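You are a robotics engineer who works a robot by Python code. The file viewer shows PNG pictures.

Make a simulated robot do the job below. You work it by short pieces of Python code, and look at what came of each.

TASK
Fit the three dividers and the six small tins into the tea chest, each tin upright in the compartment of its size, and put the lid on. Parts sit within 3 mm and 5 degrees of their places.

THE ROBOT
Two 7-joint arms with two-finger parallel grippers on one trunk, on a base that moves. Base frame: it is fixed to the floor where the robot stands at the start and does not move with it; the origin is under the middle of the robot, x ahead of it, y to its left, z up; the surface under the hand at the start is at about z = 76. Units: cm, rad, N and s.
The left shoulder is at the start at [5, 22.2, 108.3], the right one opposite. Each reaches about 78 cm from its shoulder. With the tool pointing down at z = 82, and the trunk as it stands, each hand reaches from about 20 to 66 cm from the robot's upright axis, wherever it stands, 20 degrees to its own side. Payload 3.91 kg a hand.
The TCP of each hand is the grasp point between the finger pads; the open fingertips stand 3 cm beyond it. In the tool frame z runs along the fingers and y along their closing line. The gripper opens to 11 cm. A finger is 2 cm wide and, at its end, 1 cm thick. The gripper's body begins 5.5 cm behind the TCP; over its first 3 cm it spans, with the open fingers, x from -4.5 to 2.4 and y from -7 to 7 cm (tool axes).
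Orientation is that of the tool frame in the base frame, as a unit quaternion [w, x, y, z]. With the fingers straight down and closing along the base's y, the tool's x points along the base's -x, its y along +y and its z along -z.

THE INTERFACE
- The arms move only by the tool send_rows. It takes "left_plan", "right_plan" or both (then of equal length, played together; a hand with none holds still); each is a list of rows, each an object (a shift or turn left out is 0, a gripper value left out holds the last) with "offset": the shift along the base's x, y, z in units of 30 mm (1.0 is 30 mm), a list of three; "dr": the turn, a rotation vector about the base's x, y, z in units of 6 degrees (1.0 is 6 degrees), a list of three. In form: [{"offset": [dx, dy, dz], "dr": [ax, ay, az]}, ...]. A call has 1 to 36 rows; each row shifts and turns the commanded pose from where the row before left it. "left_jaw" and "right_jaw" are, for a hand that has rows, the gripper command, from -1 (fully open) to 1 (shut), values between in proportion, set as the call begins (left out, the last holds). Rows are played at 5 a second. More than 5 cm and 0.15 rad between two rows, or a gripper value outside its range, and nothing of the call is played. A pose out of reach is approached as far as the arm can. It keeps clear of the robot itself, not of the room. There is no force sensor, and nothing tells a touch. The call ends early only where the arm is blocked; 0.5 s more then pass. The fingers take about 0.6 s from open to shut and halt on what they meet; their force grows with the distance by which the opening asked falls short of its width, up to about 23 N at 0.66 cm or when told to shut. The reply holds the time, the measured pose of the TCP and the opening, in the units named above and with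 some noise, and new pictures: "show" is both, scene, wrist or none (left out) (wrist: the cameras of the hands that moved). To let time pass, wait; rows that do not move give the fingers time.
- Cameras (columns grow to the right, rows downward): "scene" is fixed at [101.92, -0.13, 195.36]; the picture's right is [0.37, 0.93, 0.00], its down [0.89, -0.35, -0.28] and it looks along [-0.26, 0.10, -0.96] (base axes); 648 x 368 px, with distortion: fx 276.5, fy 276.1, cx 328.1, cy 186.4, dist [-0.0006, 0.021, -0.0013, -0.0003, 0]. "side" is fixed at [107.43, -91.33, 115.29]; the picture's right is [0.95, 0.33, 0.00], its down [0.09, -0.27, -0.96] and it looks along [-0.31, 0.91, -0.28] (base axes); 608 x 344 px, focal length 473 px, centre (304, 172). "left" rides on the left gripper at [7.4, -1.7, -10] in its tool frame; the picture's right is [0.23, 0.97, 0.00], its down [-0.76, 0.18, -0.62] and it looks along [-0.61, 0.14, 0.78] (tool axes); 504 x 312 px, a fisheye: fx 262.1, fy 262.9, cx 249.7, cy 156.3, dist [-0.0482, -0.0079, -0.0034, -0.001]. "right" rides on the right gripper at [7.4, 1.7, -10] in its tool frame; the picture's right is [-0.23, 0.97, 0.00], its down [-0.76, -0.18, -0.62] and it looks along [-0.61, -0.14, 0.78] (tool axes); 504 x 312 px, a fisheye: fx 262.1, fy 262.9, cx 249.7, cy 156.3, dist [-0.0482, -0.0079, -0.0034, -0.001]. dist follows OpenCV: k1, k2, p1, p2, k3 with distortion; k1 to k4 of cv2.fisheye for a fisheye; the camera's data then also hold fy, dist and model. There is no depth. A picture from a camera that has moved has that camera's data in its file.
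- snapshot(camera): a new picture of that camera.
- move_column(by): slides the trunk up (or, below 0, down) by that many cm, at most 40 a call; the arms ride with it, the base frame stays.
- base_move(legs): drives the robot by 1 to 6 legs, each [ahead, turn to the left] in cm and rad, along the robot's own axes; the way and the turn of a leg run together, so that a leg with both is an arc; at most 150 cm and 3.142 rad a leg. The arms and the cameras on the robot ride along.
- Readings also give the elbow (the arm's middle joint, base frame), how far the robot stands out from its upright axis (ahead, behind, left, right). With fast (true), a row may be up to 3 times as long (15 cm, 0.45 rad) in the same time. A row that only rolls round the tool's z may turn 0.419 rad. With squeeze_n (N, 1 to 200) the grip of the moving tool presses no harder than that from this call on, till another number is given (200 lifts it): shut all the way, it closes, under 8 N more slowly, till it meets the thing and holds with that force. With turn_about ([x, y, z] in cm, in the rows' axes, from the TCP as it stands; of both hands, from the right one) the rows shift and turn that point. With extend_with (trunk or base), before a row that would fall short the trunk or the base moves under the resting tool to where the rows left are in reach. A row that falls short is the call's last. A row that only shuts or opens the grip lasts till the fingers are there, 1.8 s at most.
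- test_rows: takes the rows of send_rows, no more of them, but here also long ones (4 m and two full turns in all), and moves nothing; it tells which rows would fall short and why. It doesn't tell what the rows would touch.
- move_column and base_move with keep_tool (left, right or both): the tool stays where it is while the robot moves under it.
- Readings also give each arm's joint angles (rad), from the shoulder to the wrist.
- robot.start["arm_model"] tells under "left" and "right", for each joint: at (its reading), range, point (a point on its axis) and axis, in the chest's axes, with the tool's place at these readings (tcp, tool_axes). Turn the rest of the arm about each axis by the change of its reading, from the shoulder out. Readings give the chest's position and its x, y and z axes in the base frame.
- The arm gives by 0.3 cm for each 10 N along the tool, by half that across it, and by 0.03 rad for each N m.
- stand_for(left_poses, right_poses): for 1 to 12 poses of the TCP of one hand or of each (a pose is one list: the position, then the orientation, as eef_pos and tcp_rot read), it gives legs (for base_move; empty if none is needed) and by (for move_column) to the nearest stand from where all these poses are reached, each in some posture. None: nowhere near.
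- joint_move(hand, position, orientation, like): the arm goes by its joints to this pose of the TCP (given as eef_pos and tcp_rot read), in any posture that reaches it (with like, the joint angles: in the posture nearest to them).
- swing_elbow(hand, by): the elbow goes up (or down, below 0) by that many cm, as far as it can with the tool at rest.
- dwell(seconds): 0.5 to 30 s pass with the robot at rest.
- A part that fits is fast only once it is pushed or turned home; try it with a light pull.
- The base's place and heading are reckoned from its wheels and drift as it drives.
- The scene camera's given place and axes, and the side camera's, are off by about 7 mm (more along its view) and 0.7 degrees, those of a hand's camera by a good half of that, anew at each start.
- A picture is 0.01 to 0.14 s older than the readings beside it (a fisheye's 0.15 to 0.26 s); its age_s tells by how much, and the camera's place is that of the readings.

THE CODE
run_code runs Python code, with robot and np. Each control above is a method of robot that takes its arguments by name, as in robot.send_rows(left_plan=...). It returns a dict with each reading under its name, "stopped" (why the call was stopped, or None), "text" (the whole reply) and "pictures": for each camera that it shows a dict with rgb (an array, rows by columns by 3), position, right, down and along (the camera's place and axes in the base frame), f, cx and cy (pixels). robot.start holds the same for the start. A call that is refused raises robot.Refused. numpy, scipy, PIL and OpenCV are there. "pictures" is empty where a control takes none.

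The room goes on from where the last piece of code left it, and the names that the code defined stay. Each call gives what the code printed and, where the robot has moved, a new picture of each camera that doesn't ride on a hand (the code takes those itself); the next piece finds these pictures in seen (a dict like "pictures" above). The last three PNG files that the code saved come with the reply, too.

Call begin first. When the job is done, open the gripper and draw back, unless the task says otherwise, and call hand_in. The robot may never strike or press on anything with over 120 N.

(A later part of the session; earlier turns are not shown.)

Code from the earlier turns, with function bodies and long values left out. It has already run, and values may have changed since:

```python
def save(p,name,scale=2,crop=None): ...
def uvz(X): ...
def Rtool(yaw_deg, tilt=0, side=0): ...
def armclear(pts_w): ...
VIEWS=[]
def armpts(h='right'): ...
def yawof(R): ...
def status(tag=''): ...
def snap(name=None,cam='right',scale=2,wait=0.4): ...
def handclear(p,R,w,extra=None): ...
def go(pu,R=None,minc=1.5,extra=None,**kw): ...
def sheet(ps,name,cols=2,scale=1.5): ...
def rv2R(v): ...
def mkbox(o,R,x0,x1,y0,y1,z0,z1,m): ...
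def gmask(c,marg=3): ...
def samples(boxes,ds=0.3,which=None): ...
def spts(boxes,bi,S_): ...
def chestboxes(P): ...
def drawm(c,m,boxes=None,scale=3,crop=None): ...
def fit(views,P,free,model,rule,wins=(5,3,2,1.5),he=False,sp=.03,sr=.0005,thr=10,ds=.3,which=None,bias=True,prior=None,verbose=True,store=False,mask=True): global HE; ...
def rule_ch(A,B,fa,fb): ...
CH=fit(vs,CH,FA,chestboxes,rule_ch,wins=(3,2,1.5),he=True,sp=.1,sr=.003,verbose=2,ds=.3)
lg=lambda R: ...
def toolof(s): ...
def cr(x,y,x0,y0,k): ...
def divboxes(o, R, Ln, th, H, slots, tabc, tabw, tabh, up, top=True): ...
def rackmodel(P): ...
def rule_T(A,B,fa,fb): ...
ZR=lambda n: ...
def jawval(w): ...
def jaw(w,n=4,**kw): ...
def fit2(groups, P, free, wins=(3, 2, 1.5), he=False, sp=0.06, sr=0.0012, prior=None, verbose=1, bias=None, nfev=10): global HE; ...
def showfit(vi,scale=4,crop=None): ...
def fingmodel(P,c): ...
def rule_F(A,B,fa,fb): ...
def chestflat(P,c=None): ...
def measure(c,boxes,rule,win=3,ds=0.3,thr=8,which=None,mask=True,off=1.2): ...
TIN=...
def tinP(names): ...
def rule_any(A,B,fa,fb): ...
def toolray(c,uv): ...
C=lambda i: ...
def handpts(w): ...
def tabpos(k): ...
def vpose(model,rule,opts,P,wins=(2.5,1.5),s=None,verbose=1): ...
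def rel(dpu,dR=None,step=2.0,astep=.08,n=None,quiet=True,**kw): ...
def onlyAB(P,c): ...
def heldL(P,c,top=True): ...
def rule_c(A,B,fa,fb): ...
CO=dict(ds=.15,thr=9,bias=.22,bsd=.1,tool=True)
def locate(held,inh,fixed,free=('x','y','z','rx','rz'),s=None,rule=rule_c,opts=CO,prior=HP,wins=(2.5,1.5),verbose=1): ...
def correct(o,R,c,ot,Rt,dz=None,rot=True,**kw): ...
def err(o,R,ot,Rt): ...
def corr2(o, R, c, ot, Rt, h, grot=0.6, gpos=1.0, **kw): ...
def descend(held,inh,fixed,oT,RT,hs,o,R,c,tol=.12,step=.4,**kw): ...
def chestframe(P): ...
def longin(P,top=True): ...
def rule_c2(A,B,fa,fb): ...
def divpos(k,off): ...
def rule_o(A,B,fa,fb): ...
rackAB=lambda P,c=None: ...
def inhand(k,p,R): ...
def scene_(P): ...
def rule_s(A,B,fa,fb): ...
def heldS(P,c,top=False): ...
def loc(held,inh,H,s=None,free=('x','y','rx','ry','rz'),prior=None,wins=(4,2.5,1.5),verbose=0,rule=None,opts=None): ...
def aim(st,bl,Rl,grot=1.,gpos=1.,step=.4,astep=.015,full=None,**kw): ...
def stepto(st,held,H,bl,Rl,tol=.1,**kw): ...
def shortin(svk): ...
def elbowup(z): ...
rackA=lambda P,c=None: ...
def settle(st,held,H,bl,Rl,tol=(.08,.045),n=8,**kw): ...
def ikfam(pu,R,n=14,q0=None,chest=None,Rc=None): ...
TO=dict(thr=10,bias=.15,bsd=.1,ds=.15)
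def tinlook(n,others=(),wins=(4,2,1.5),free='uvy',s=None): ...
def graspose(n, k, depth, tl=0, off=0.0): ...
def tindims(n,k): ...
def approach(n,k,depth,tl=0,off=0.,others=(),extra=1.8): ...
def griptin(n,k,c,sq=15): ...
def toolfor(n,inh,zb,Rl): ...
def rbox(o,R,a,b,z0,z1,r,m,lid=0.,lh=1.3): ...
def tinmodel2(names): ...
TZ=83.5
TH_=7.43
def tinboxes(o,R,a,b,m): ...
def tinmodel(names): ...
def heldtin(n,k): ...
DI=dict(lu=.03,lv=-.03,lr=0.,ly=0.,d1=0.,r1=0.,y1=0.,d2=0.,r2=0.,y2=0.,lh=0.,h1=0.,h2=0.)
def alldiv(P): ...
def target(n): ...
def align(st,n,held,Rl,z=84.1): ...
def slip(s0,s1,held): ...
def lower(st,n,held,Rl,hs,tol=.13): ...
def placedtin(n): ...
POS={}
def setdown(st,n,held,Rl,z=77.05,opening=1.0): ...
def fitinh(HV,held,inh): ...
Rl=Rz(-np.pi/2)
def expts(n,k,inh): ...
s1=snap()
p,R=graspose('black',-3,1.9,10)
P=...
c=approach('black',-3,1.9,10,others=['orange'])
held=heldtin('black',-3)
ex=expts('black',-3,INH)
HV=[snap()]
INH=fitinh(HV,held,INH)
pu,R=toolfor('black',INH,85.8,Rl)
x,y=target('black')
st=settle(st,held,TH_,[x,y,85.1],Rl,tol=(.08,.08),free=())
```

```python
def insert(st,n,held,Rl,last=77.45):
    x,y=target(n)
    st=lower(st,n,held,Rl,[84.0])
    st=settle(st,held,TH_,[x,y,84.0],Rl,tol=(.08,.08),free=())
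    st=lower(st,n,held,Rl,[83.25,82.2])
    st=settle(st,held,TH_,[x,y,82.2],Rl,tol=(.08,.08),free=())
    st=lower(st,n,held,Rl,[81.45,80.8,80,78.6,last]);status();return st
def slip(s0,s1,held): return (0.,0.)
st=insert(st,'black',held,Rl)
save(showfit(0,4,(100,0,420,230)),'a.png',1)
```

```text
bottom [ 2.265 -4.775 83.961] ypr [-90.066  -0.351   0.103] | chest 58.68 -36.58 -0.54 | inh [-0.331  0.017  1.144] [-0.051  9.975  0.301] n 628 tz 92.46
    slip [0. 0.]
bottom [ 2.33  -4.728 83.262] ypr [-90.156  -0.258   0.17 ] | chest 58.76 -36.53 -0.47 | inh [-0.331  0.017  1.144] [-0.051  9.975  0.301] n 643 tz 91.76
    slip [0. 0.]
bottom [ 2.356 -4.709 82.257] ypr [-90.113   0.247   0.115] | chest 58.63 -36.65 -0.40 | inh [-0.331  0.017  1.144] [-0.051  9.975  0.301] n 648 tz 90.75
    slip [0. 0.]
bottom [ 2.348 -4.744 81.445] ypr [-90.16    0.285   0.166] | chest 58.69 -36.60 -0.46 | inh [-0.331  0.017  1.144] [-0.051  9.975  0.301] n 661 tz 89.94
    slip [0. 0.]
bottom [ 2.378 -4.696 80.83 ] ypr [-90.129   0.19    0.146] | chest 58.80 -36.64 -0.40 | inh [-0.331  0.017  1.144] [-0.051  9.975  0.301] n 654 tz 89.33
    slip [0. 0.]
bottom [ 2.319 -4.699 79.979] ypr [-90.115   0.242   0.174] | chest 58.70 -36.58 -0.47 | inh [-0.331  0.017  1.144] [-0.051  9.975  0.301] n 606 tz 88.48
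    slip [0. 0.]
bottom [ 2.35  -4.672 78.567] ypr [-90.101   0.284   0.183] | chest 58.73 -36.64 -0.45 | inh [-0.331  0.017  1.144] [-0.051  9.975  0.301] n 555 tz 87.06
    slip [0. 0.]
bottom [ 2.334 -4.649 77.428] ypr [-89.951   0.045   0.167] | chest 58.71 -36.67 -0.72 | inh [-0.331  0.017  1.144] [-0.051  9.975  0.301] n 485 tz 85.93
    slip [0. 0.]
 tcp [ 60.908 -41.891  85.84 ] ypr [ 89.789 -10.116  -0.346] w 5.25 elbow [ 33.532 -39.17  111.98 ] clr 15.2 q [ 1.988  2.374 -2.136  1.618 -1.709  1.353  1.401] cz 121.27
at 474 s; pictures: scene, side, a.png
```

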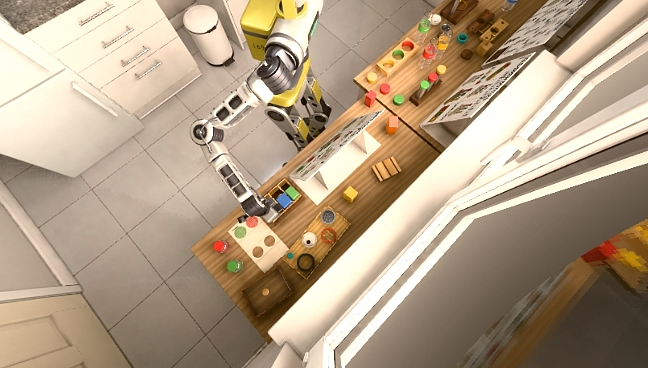

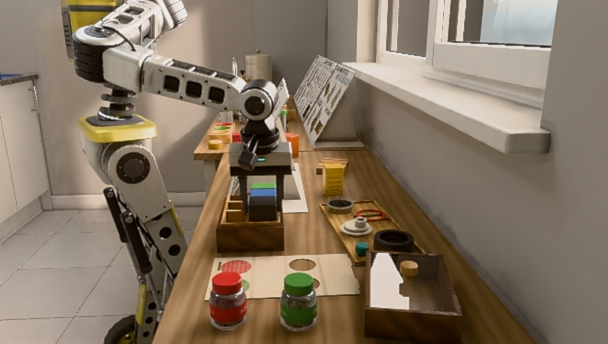

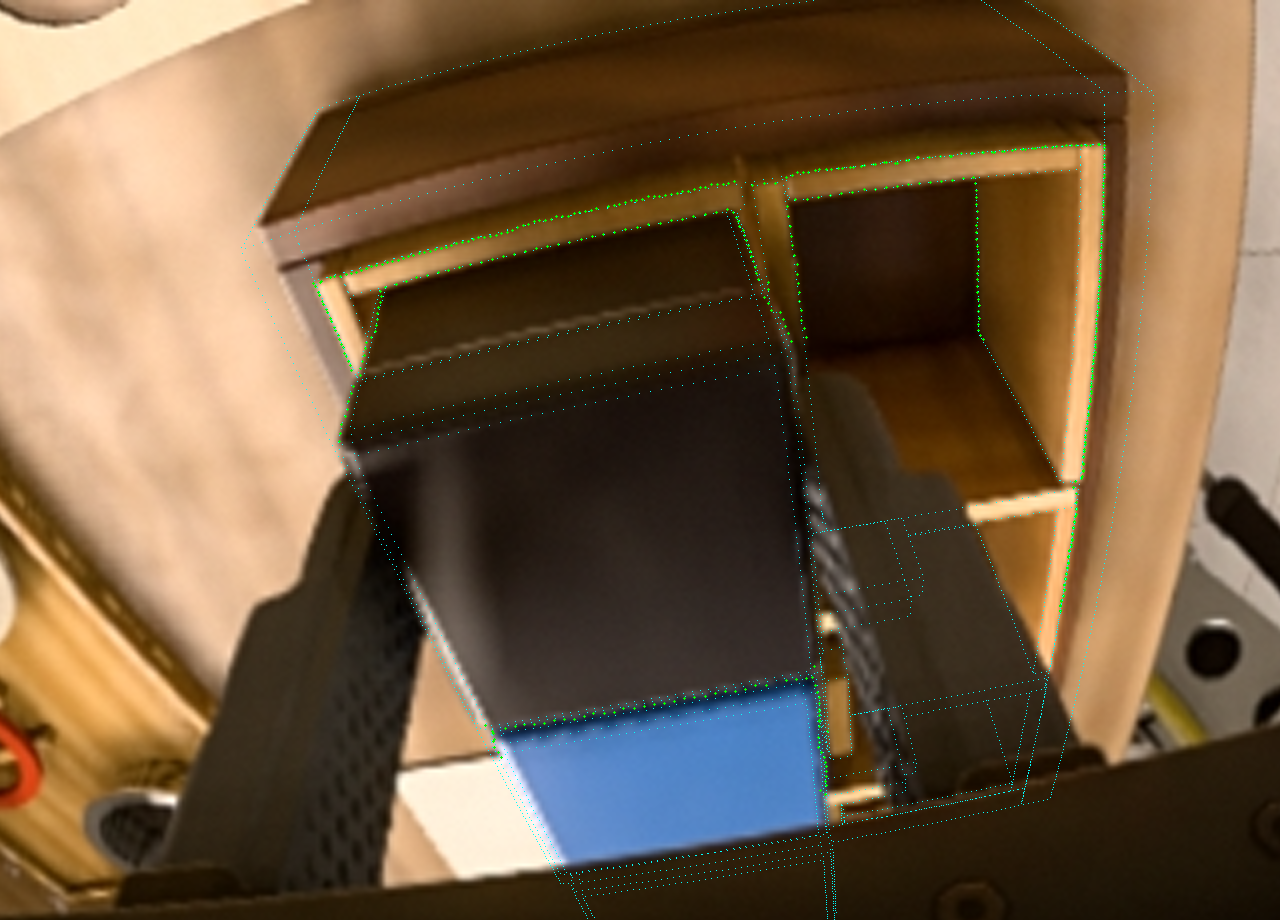

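```python
setdown(st,'black',held,Rl)
go([62,-39,96],Rtool(-200));s=snap('b.png')
jaw(7.5)
go([76,-40,98],Rtool(-180));go([81,-18,98],Rtool(-170));go([81,6,99],Rtool(-160));elbowup(127)
go([77,22,100],Rtool(-145));elbowup(127)
p,R=graspose('orange',-2,1.9,6,off=-.55);print(uvz(p),yawof(R))
for dz in (10,5,0):
    o=ikfam(uvz(p)+[0,0,dz],R,8);print(dz,o[0],handclear(p+[0,0,dz],R,7.5))
go(uvz(p)+[0,0,10],R);elbowup(128)
c=tinlook('orange')
save(showfit(0,3,(80,0,440,230)),'a.png',1)
```

```text
bottom [ 2.273 -4.713 77.097] ypr [-89.998   0.251   0.171] | chest 58.73 -36.62 -0.60 | inh [-0.331  0.017  1.144] [-0.051  9.975  0.301] n 476 tz 85.59
 tcp [ 60.861 -41.849  92.5  ] ypr [89.763 -9.928 -0.056] w 6.27 elbow [ 32.754 -39.932 114.14 ] clr 16.6 q [ 1.908  2.388 -1.929  1.721 -1.658  1.508  1.452] cz 121.52
 tcp [ 62.183 -39.033  96.05 ] ypr [160.284  -0.107  -0.233] w 6.27 elbow [ 33.411 -40.578 117.51 ] clr 13.5 q [ 1.768  2.335 -1.838  1.941 -1.738  1.506  0.471] cz 121.57
 tcp [ 75.964 -39.965  98.09 ] ypr [179.929   0.178   0.271] w 7.46 elbow [ 47.134 -40.264 119.28 ] clr 15.4 q [ 1.784  1.866 -1.836  1.442 -1.628  1.501  0.087] cz 121.07
 tcp [ 81.176 -17.947  97.85 ] ypr [-169.893    0.176   -0.186] w 7.46 elbow [ 57.909 -34.644 121.62 ] clr 11.7 q [ 1.674  1.443 -1.841  1.644 -1.567  1.396  0.522] cz 121.58
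 tcp [80.701  6.063 99.14 ] ypr [-160.323   -0.126    0.32 ] w 7.46 elbow [ 67.583 -19.267 122.61 ] clr 14.2 q [ 1.635  0.819 -1.784  1.496 -1.513  1.414  0.824] cz 121.76
swing tcp [80.92   6.165 99.09 ] ypr [-160.323   -0.084    0.213] w 7.46 elbow [ 67.694 -18.257 126.82 ] clr 15.3 q [ 1.838  0.763 -2.103  1.496 -1.342  1.25   0.799] cz 121.73
 tcp [77.022 21.828 99.98 ] ypr [-144.678    0.013   -0.256] w 7.46 elbow [ 67.365  -4.821 125.93 ] clr 14.3 q [ 1.749  0.314 -1.995  1.192 -1.265  1.297  0.682] cz 121.74
swing tcp [76.92  21.818 99.99 ] ypr [-144.679    0.113   -0.2  ] w 7.46 elbow [ 67.287  -4.297 126.92 ] clr 14.5 q [ 1.789  0.3   -2.053  1.192 -1.208  1.271  0.67 ] cz 121.33
[68.44  25.255 84.584] [-138.661   -6.       0.   ]
10 (np.float64(9.2), array([ 1.685,  0.156, -2.043,  1.242, -1.223,  1.261,  0.757]), array([ 66.238,  -0.14 , 123.806])) 5.6004554264488995
5 (np.float64(5.7), array([ 1.658,  0.077, -2.219,  1.173, -1.121,  1.107,  0.703]), array([ 65.376,   1.864, 122.71 ])) 6.038585766170796
0 (np.float64(1.4), array([ 1.488,  0.073, -2.135,  1.066, -1.272,  1.114,  0.697]), array([ 65.125,   1.963, 117.801])) 6.818135933908187
 tcp [68.418 25.264 94.63 ] ypr [-138.842   -6.207   -0.266] w 7.46 elbow [ 66.405  -0.032 123.93 ] clr 9.2 q [ 1.689  0.155 -2.053  1.243 -1.208  1.255  0.756] cz 121.34
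swing tcp [68.4   25.272 94.65 ] ypr [-138.854   -6.075   -0.046] w 7.46 elbow [ 64.382   2.211 127.82 ] clr 10.0 q [ 1.836  0.051 -2.325  1.244 -0.923  1.093  0.663] cz 121.35
orange 68.55 25.30 41.4 tool [68.422 25.289 94.696] [-138.789   -6.189    0.028] n 243
at 497 s; pictures: scene, side, b.png, a.png
```

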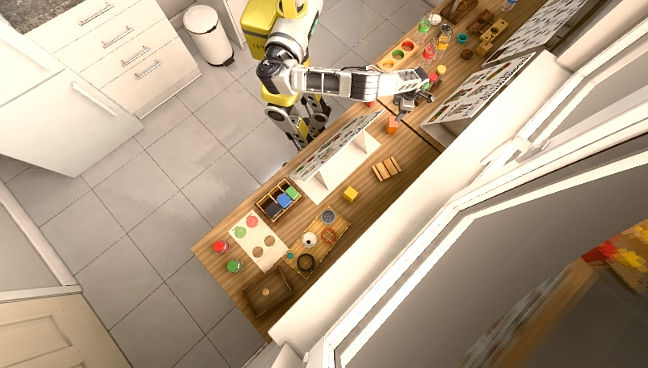

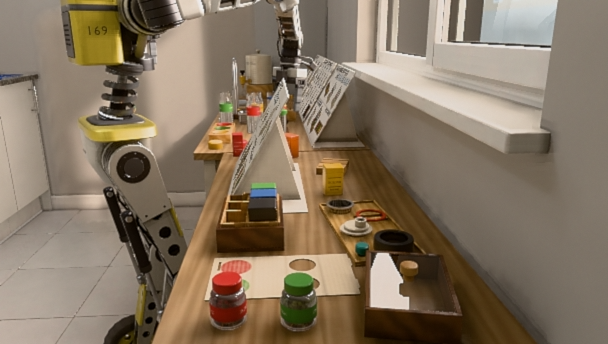

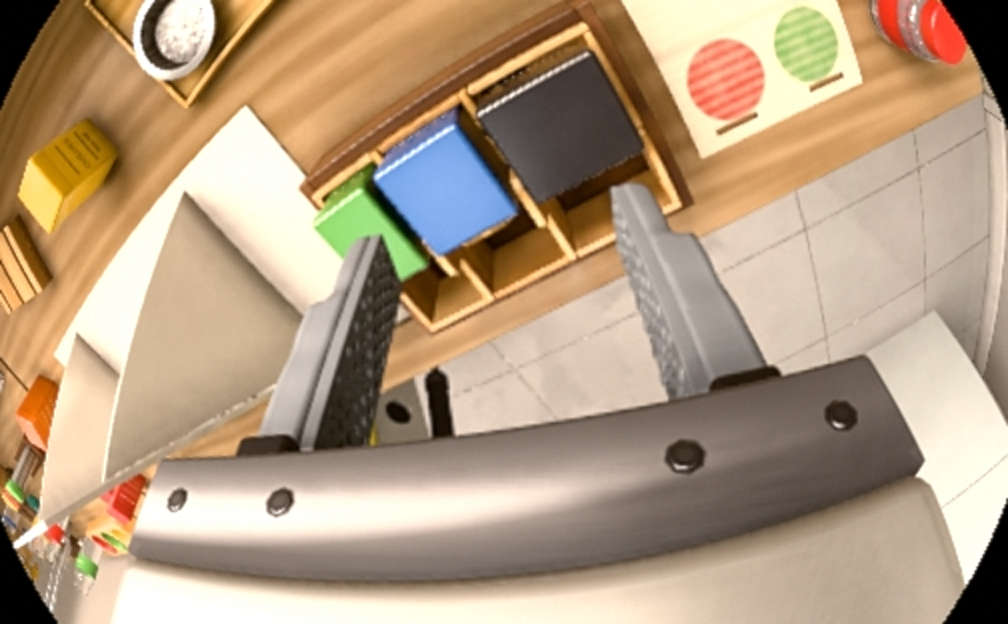

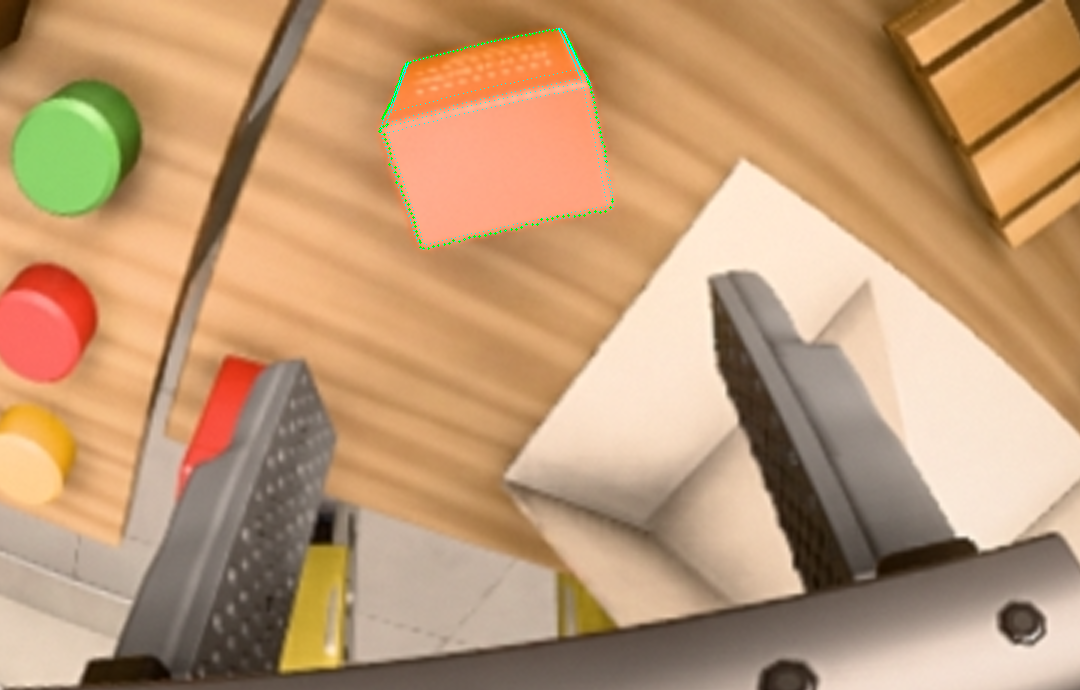

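```python
p,R=graspose('orange',-2,1.6,6,off=-.6)
rel(uvz(p+[0,0,3]-c['toolp']),R@c['toolR'].T,step=1.5);status();elbowup(125)
c=tinlook('orange')
p,R=graspose('orange',-2,1.6,6,off=-.6)
rel(uvz(p+[0,0,1]-c['toolp']),rv2R(lg(R@c['toolR'].T)*.5),step=.8);status()
assert armclear(armpts())>2.1
c=tinlook('orange');p,R=graspose('orange',-2,1.6,6,off=-.6)
rel(uvz(p-c['toolp']),None,step=.5);status()
c=tinlook('orange');print((c['toolp']-p)@R)
save(showfit(0,3,(80,0,440,230)),'a.png',1)
save(robot.snapshot(camera='side')['pictures']['side'],'b.png',6,(200,0,380,170))
```

```text
tcp [68.287 25.037 87.74 ] ypr [-138.703   -6.296    0.078] w 7.46 elbow [ 65.402   2.149 121.38 ] clr 4.1 q [ 1.595  0.08  -2.197  1.145 -1.173  1.101  0.709] cz 121.65
swing tcp [68.448 25.131 87.89 ] ypr [-138.696   -6.077   -0.054] w 7.46 elbow [ 63.683   4.642 124.69 ] clr 5.2 q [ 1.73  -0.051 -2.499  1.147 -0.813  0.937  0.585] cz 121.7
orange 68.57 25.36 41.1 tool [68.415 25.146 87.799] [-138.84    -6.129   -0.056] n 218
 tcp [68.368 25.122 85.9  ] ypr [-138.861   -5.882    0.077] w 7.46 elbow [ 64.079   4.349 122.46 ] clr 3.6 q [ 1.658 -0.028 -2.44   1.115 -0.92   0.949  0.621] cz 121.63
orange 68.59 25.36 41.0 tool [68.382 25.128 85.916] [-138.805   -5.729   -0.105] n 238
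 tcp [68.339 25.156 84.75 ] ypr [-138.759   -5.817   -0.025] w 7.46 elbow [ 64.406   3.771 121.03 ] clr 2.5 q [ 1.592 -0.002 -2.361  1.084 -1.03   0.984  0.649] cz 121.65
orange 68.59 25.36 41.0 tool [68.332 25.234 84.887] [-138.799   -5.742    0.005] n 213
[ 0.013 -0.076 -0.005]
at 503 s; pictures: scene, side, a.png, b.png
```

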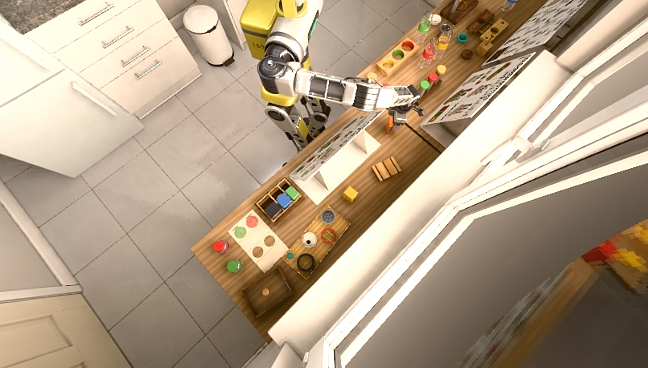

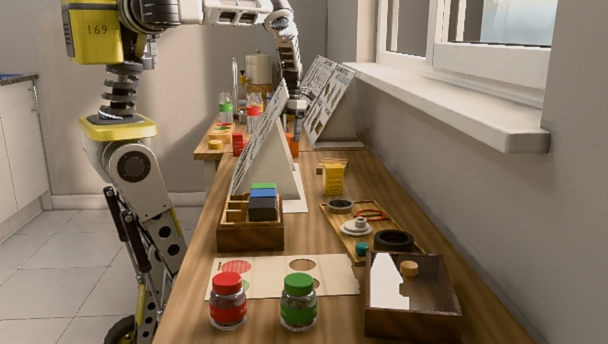

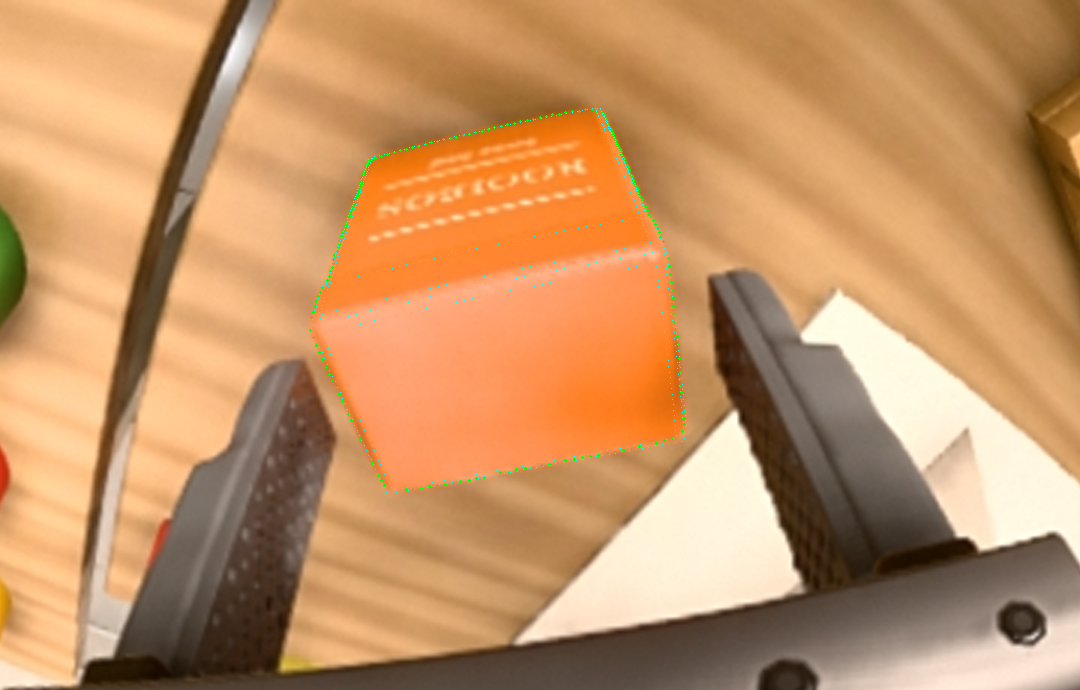

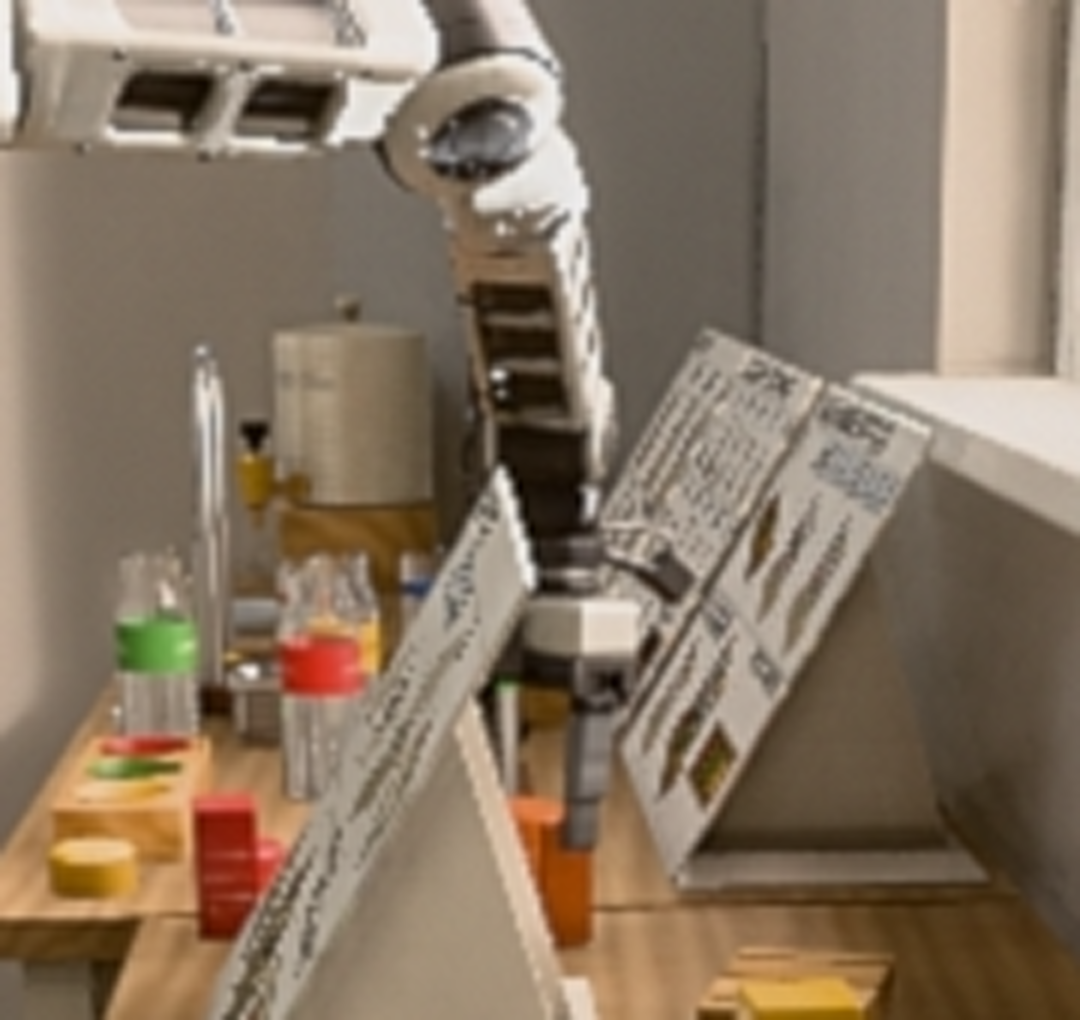

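```python
INH=griptin('orange',-2,c);held=heldtin('orange',-2);ex=expts('orange',-2,INH)
rel([0,0,1.5],step=.7)
go([69,25.5,97],extra=ex)
go([79,21,99],Rtool(-145,6),extra=ex)
go([81,4,99],Rtool(-160,6),extra=ex)
go([80,-18,99],Rtool(-190,6),extra=ex);HV=[snap()]
go([79,-30,99],Rtool(-200,6),extra=ex);HV.append(snap())
go([72,-41,98],Rtool(-180,6),extra=ex);HV.append(snap())
INH=fitinh(HV,held,INH)
sheet([showfit(i,3,(140,20,380,200)) for i in range(3)],'b.png',3,.75)
Rl=np.eye(3)
pu,R=toolfor('orange',INH,86.2,Rl);print(pu,yawof(R))
go(pu+[3,0,1],R,extra=ex);go(pu,R,extra=ex)
st=loc(held,INH,TH_,free=())
save(showfit(0,4,(60,0,420,230)),'a.png',1)
```

```text
in hand [0.415 0.072 1.353] [0.017 5.742 0.224]
grip 5.74 (4.05, 5.73)
 tcp [68.919 25.286 96.89 ] ypr [-138.759   -5.817   -0.025] w 5.74 elbow [ 65.621   0.473 126.63 ] clr 11.5 q [ 1.775  0.131 -2.128  1.236 -1.103  1.234  0.717] cz 121.65
 tcp [79.06  21.073 99.05 ] ypr [-144.869   -5.944   -0.183] w 5.74 elbow [ 67.069  -2.065 125.79 ] clr 14.9 q [ 1.738  0.218 -2.114  0.948 -1.072  1.365  0.49 ] cz 121.65
 tcp [80.933  3.989 98.98 ] ypr [-160.127   -6.131   -0.094] w 5.74 elbow [ 67.588 -18.026 127.6  ] clr 16.2 q [ 1.878  0.749 -2.19   1.421 -1.199  1.297  0.677] cz 121.61
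 tcp [ 79.928 -17.884  98.86 ] ypr [170.044  -5.826   0.463] w 5.74 elbow [ 58.613 -34.329 123.11 ] clr 13.0 q [ 1.977  1.407 -2.154  1.606 -1.442  1.461  0.836] cz 121.42
 tcp [ 79.151 -29.978  99.16 ] ypr [160.068  -6.074  -0.189] w 5.74 elbow [ 53.4   -38.092 120.2  ] clr 13.2 q [ 1.99   1.648 -2.063  1.459 -1.522  1.574  0.663] cz 121.42
 tcp [ 72.014 -41.05   98.07 ] ypr [-179.927   -5.82    -0.161] w 5.74 elbow [ 45.295 -40.958 117.16 ] clr 15.6 q [ 1.974  1.957 -1.934  1.48  -1.714  1.672  0.049] cz 121.56
win 1.5 [(506, 0.187)] bias [0.102]
x=0.432(0.010) y=0.028(0.006) z=1.411(0.012) rx=0.001(0.002) ry=0.098(0.002) rz=0.003(0.003)
[ 55.435 -41.312  95.076] [179.588  -5.617   0.024]
 tcp [ 58.552 -41.314  95.98 ] ypr [179.478  -5.619   0.027] w 5.74 elbow [ 31.797 -40.302 116.72 ] clr 15.7 q [ 1.775  2.403 -1.819  1.911 -1.745  1.616  0.042] cz 121.55
 tcp [ 55.331 -41.2    95.15 ] ypr [179.478  -5.619   0.027] w 5.74 elbow [ 28.652 -39.359 118.78 ] clr 16.3 q [ 1.653  2.487 -1.831  1.979 -1.714  1.504  0.021] cz 121.36
bottom [-3.071 -4.674 86.301] ypr [-0.156  0.006  0.086] | chest 58.74 -36.59 -0.52 | inh [0.432 0.028 1.411] [0.033 5.617 0.181] n 770 tz 95.18
at 520 s; pictures: scene, side, b.png, a.png
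```

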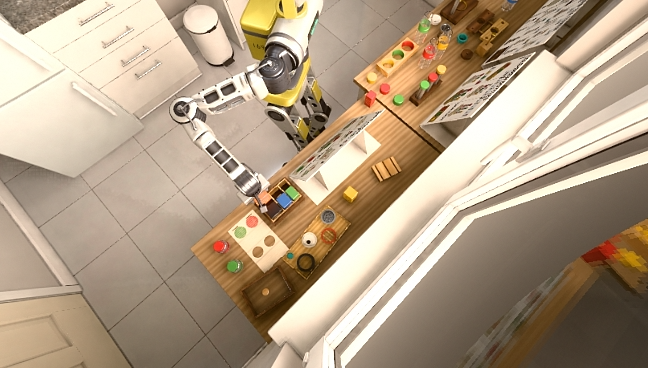

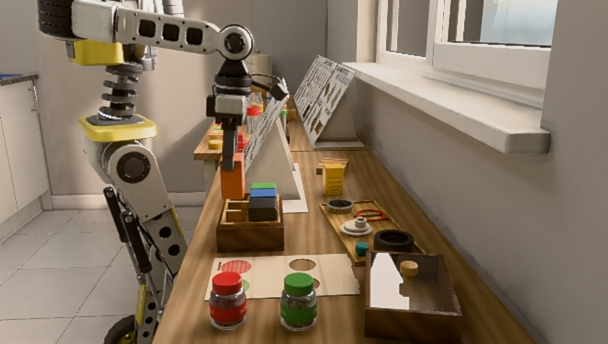

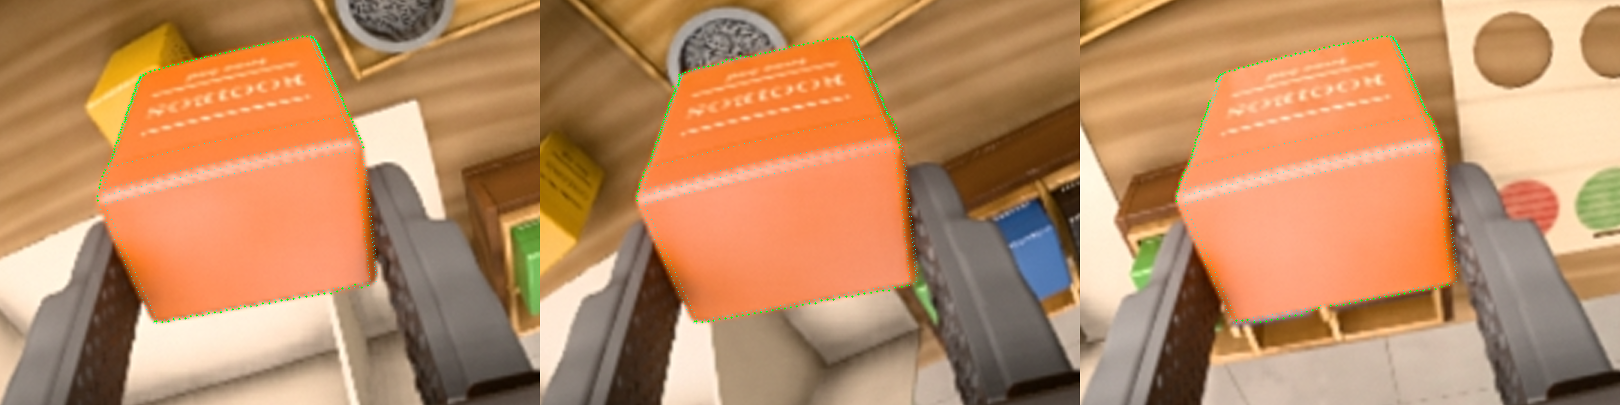

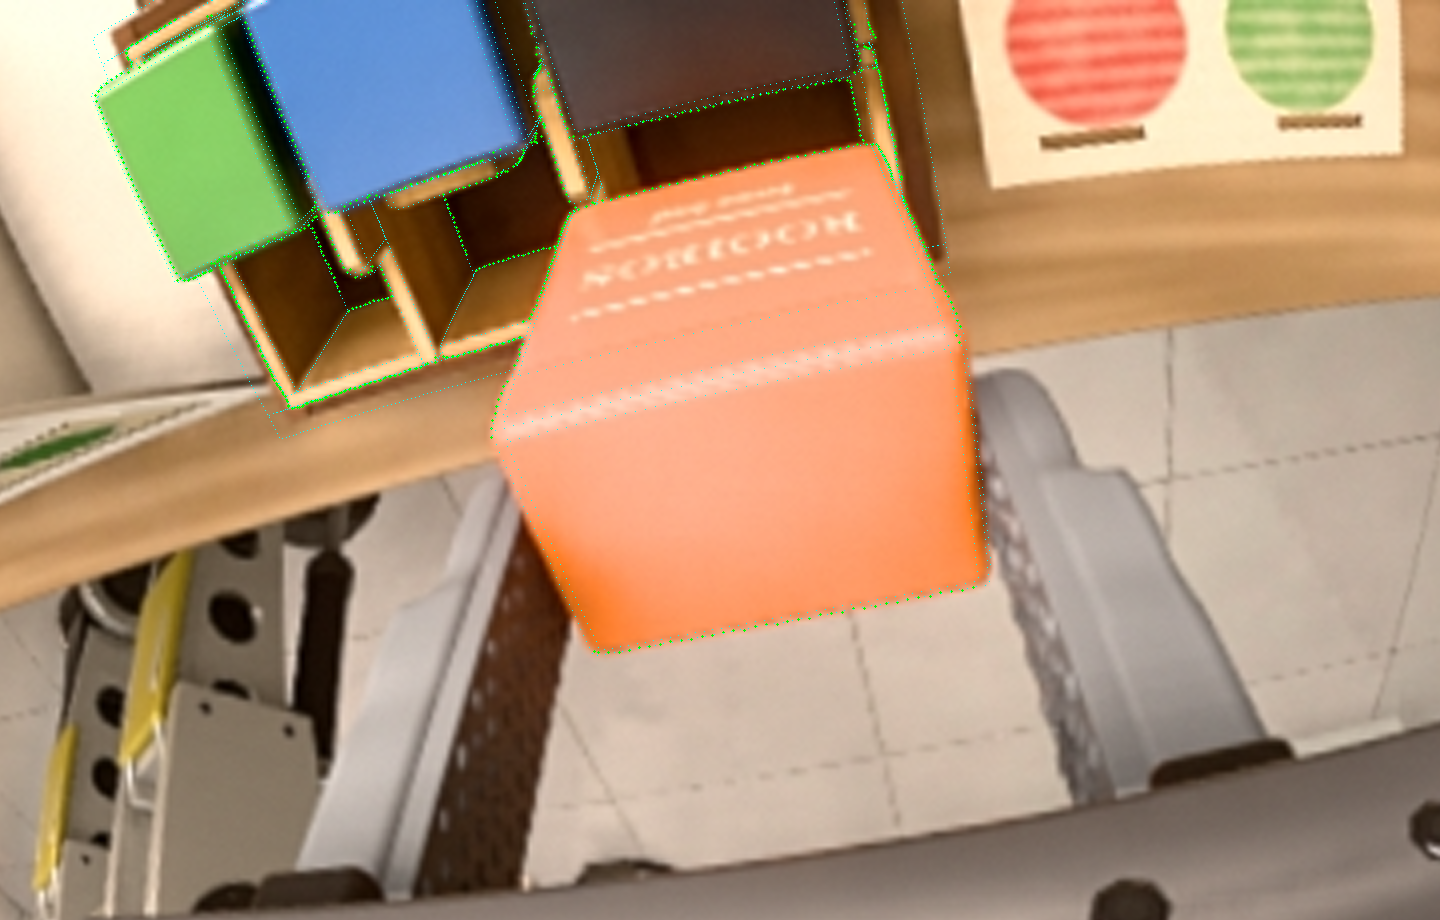

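```python
def refresh(views,held=None,inh=None):
    P=dict(CH);P.update(DI);pr={k:(DI[k],.05) for k in('lu','d1','d2')};pr.update({k:(0,.012) for k in('lr','r1','r2')})
    for n in POS: P.update({n+'_x':POS[n][0],n+'_yy':POS[n][1],n+'_r':POS[n][2],n+'_dz':0.});pr.update({n+'_x':(None,.1),n+'_yy':(None,.1),n+'_r':(0,.015),n+'_dz':(0,.1)})
    G=[([s],(lambda P,c:scene_(P)+held(inh,c)) if h else(lambda P,c:scene_(P)),rule_s,dict(CO,ds=.2)) for s,h in views]
    P=fit2(G,P,['cu','cv','yaw']+list(pr),wins=(2.5,1.5),prior=pr)
    DI.update({k:P[k] for k in DI});CH.update({k:P[k] for k in('cu','cv','yaw')})
    for n in POS: POS[n]=[P[n+'_x'],P[n+'_yy'],P[n+'_r']]
    return P
vb=[s for s in VIEWS if abs(s['w']-6.27)<.02][-1]
refresh([(vb,False),(VIEWS[-1],True)],held,INH)
st=loc(held,INH,TH_,free=(),s=VIEWS[-1])
x,y=target('orange');aim(st,[x,y,85.1],Rl,grot=.9,step=.6);st=loc(held,INH,TH_,free=())
st=settle(st,held,TH_,[x,y,85.1],Rl,tol=(.08,.08),free=())
st=insert(st,'orange',held,Rl)
save(showfit(0,4,(60,0,420,230)),'a.png',1)
```

```text
win 1.5 [(816, 0.183), (553, 0.157)] bias [0.281 0.139]
cu=58.814(0.044) cv=-36.598(0.045) yaw=-0.006(0.001) lu=-0.047(0.022) d1=0.018(0.014) d2=0.028(0.017) lr=-0.000(0.011) r1=-0.001(0.005) r2=0.001(0.009) blue_x=2.354(0.024) blue_yy=1.179(0.030) blue_r=-0.006(0.007) blue_dz=-0.016(0.061) green_x=2.259(0.018) green_yy=5.835(0.036) green_r=0.004(0.007) green_dz=-0.099(0.053) black_x=2.220(0.020) black_yy=-4.776(0.011) black_r=-0.009(0.004) black_dz=0.038(0.048)
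bottom [-3.123 -4.675 86.284] ypr [-0.345 -0.056  0.101] | chest 58.79 -36.58 -0.33 | inh [0.432 0.028 1.411] [0.033 5.617 0.181] n 756 tz 95.16
bottom [-2.914 -4.724 85.134] ypr [ 0.242 -0.026  0.037] | chest 58.77 -36.67 -0.45 | inh [0.432 0.028 1.411] [0.033 5.617 0.181] n 848 tz 94.01
bottom [-2.949 -4.709 83.956] ypr [0.201 0.03  0.108] | chest 58.75 -36.65 -0.35 | inh [0.432 0.028 1.411] [0.033 5.617 0.181] n 822 tz 92.83
    slip [0. 0.]
bottom [-2.958 -4.726 83.241] ypr [ 0.145 -0.047  0.075] | chest 58.64 -36.62 -0.43 | inh [0.432 0.028 1.411] [0.033 5.617 0.181] n 825 tz 92.12
    slip [0. 0.]
bottom [-3.044 -4.703 82.208] ypr [-0.074 -0.152  0.118] | chest 58.80 -36.65 -0.17 | inh [0.432 0.028 1.411] [0.033 5.617 0.181] n 771 tz 91.08
    slip [0. 0.]
bottom [-2.987 -4.708 81.456] ypr [-0.053 -0.103  0.045] | chest 58.72 -36.64 -0.06 | inh [0.432 0.028 1.411] [0.033 5.617 0.181] n 795 tz 90.33
    slip [0. 0.]
bottom [-3.02  -4.722 80.808] ypr [-0.097 -0.112  0.098] | chest 58.73 -36.56 -0.09 | inh [0.432 0.028 1.411] [0.033 5.617 0.181] n 768 tz 89.68
    slip [0. 0.]
bottom [-2.902 -4.719 80.048] ypr [-0.022  0.14  -0.118] | chest 58.71 -36.64 -0.18 | inh [0.432 0.028 1.411] [0.033 5.617 0.181] n 791 tz 88.93
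    slip [0. 0.]
bottom [-3.011 -4.809 78.57 ] ypr [-0.059  0.22  -0.247] | chest 58.82 -36.69 -0.17 | inh [0.432 0.028 1.411] [0.033 5.617 0.181] n 655 tz 87.45
    slip [0. 0.]
bottom [-2.985 -4.738 77.454] ypr [-0.066  0.251 -0.256] | chest 58.78 -36.61 -0.10 | inh [0.432 0.028 1.411] [0.033 5.617 0.181] n 645 tz 86.33
    slip [0. 0.]
 tcp [ 55.532 -41.288  86.21 ] ypr [179.938  -6.026   0.272] w 5.74 elbow [ 32.625 -41.131 119.7  ] clr 12.9 q [ 1.621  2.34  -2.164  1.84  -1.772  1.152  0.065] cz 121.92
at 535 s; pictures: scene, side, a.png
```

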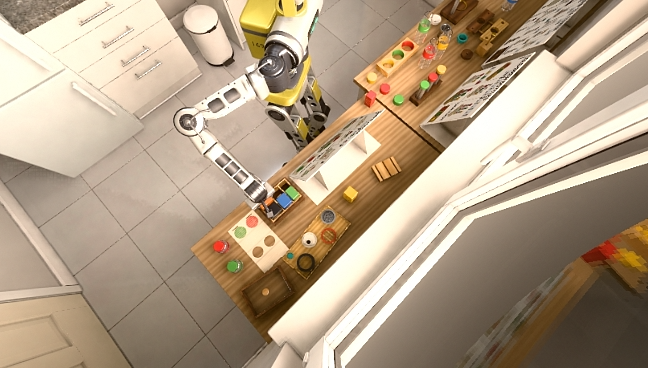

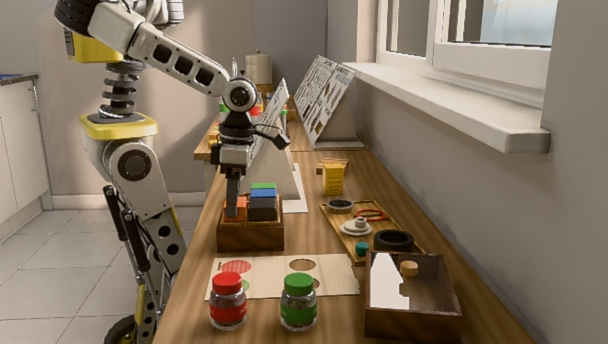

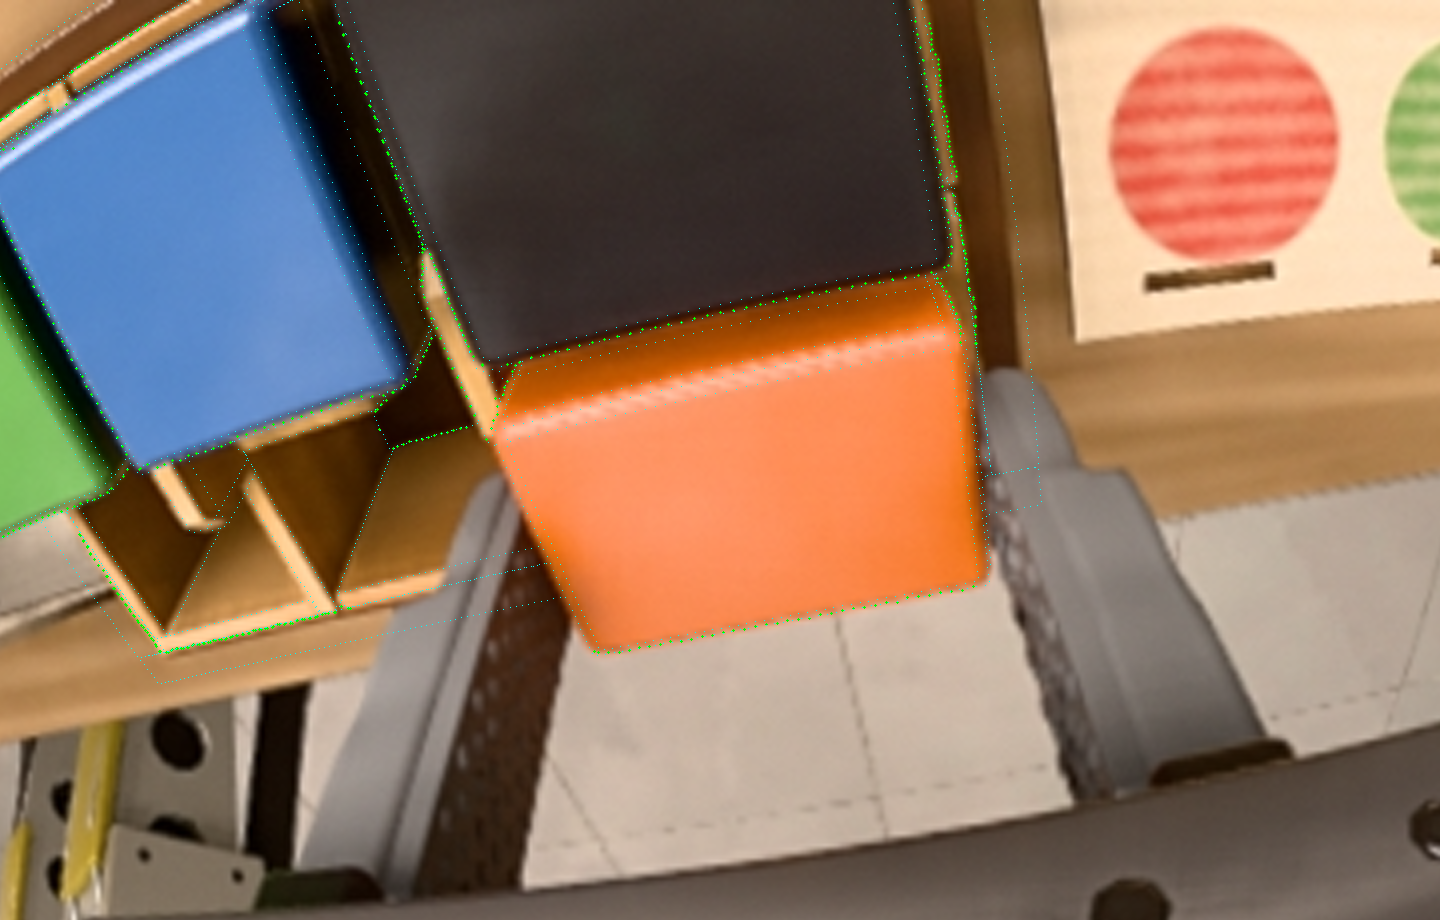

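```python
setdown(st,'orange',held,Rl)
go([60,-40,95],Rtool(-180));vb=snap('b.png')
jaw(5.4)
go([76,-40,98],Rtool(-170));go([81,-18,99],Rtool(-150));go([81,6,100],Rtool(-120));elbowup(127)
go([76,22,102],Rtool(-90));elbowup(128)
go([64,28,101],Rtool(-85));elbowup(127)
p,R=graspose('red',-1,1.8,0,off=-.6);print(uvz(p),yawof(R))
go(uvz(p)+[0,0,13],R);elbowup(127)
go(uvz(p)+[0,0,8],R);elbowup(125)
c=tinlook('red')
save(showfit(0,3,(80,0,440,230)),'a.png',1)
```

```text
bottom [-3.018 -4.75  77.111] ypr [-0.083  0.257 -0.266] | chest 58.80 -36.65 -0.12 | inh [0.432 0.028 1.411] [0.033 5.617 0.181] n 630 tz 85.99
 tcp [ 55.509 -41.441  92.8  ] ypr [179.936  -5.802   0.319] w 6.74 elbow [ 30.884 -40.319 121.91 ] clr 15.1 q [ 1.524  2.424 -1.904  1.951 -1.677  1.323  0.042] cz 121.46
 tcp [ 59.932 -39.821  95.11 ] ypr [179.817  -0.089  -0.135] w 6.74 elbow [ 31.838 -41.061 121.43 ] clr 14.3 q [ 1.552  2.368 -1.82   1.962 -1.658  1.323  0.103] cz 121.42
 tcp [ 76.016 -40.173  97.91 ] ypr [-170.255   -0.077   -0.143] w 5.33 elbow [ 47.506 -40.437 121.28 ] clr 16.0 q [ 1.559  1.845 -1.71   1.422 -1.543  1.422 -0.098] cz 121.34
 tcp [ 81.018 -18.01   99.08 ] ypr [-149.498    0.304    0.412] w 5.33 elbow [ 57.599 -34.979 121.17 ] clr 12.1 q [ 1.511  1.454 -1.614  1.66  -1.595  1.466  0.176] cz 121.43
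 tcp [81.089  6.004 99.91 ] ypr [-119.985   -0.333   -0.143] w 5.33 elbow [ 67.668 -19.271 121.63 ] clr 13.7 q [ 1.58   0.822 -1.677  1.482 -1.552  1.478  0.112] cz 121.61
swing tcp [80.924  6.075 99.98 ] ypr [-119.985   -0.333   -0.143] w 5.33 elbow [ 67.835 -18.286 126.32 ] clr 16.0 q [ 1.82   0.777 -2.042  1.487 -1.358  1.304  0.093] cz 121.68
 tcp [ 75.963  22.027 101.87 ] ypr [-90.244   0.      0.   ] w 5.33 elbow [ 67.403  -5.034 126.2  ] clr 15.7 q [ 1.763  0.326 -1.927  1.225 -1.297  1.365 -0.229] cz 121.54
swing tcp [ 75.944  22.057 101.88 ] ypr [-90.403  -0.096   0.063] w 5.33 elbow [ 67.161  -4.362 127.9  ] clr 15.9 q [ 1.817  0.302 -2.037  1.225 -1.206  1.299 -0.246] cz 121.76
 tcp [ 64.174  27.992 101.03 ] ypr [-84.936   0.216   0.138] w 5.33 elbow [ 65.212   0.509 128.89 ] clr 15.5 q [ 1.843  0.12  -2.009  1.421 -1.225  1.225  0.021] cz 121.8
[51.709 28.097 84.7  ] [-84.729   0.      0.   ]
 tcp [51.716 28.055 97.62 ] ypr [-84.524  -0.116  -0.197] w 5.33 elbow [ 62.673   4.601 129.55 ] clr 17.4 q [ 1.866 -0.04  -2.026  1.676 -1.288  1.094  0.41 ] cz 121.7
 tcp [51.61  28.112 92.79 ] ypr [-85.093   0.157   0.04 ] w 5.33 elbow [ 62.361   5.99  126.94 ] clr 14.3 q [ 1.772 -0.089 -2.117  1.63  -1.372  1.005  0.445] cz 121.93
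red 51.50 28.45 5.5 tool [51.587 28.153 92.891] [-84.875   0.14    0.007] n 190
at 557 s; pictures: scene, side, b.png, a.png
```

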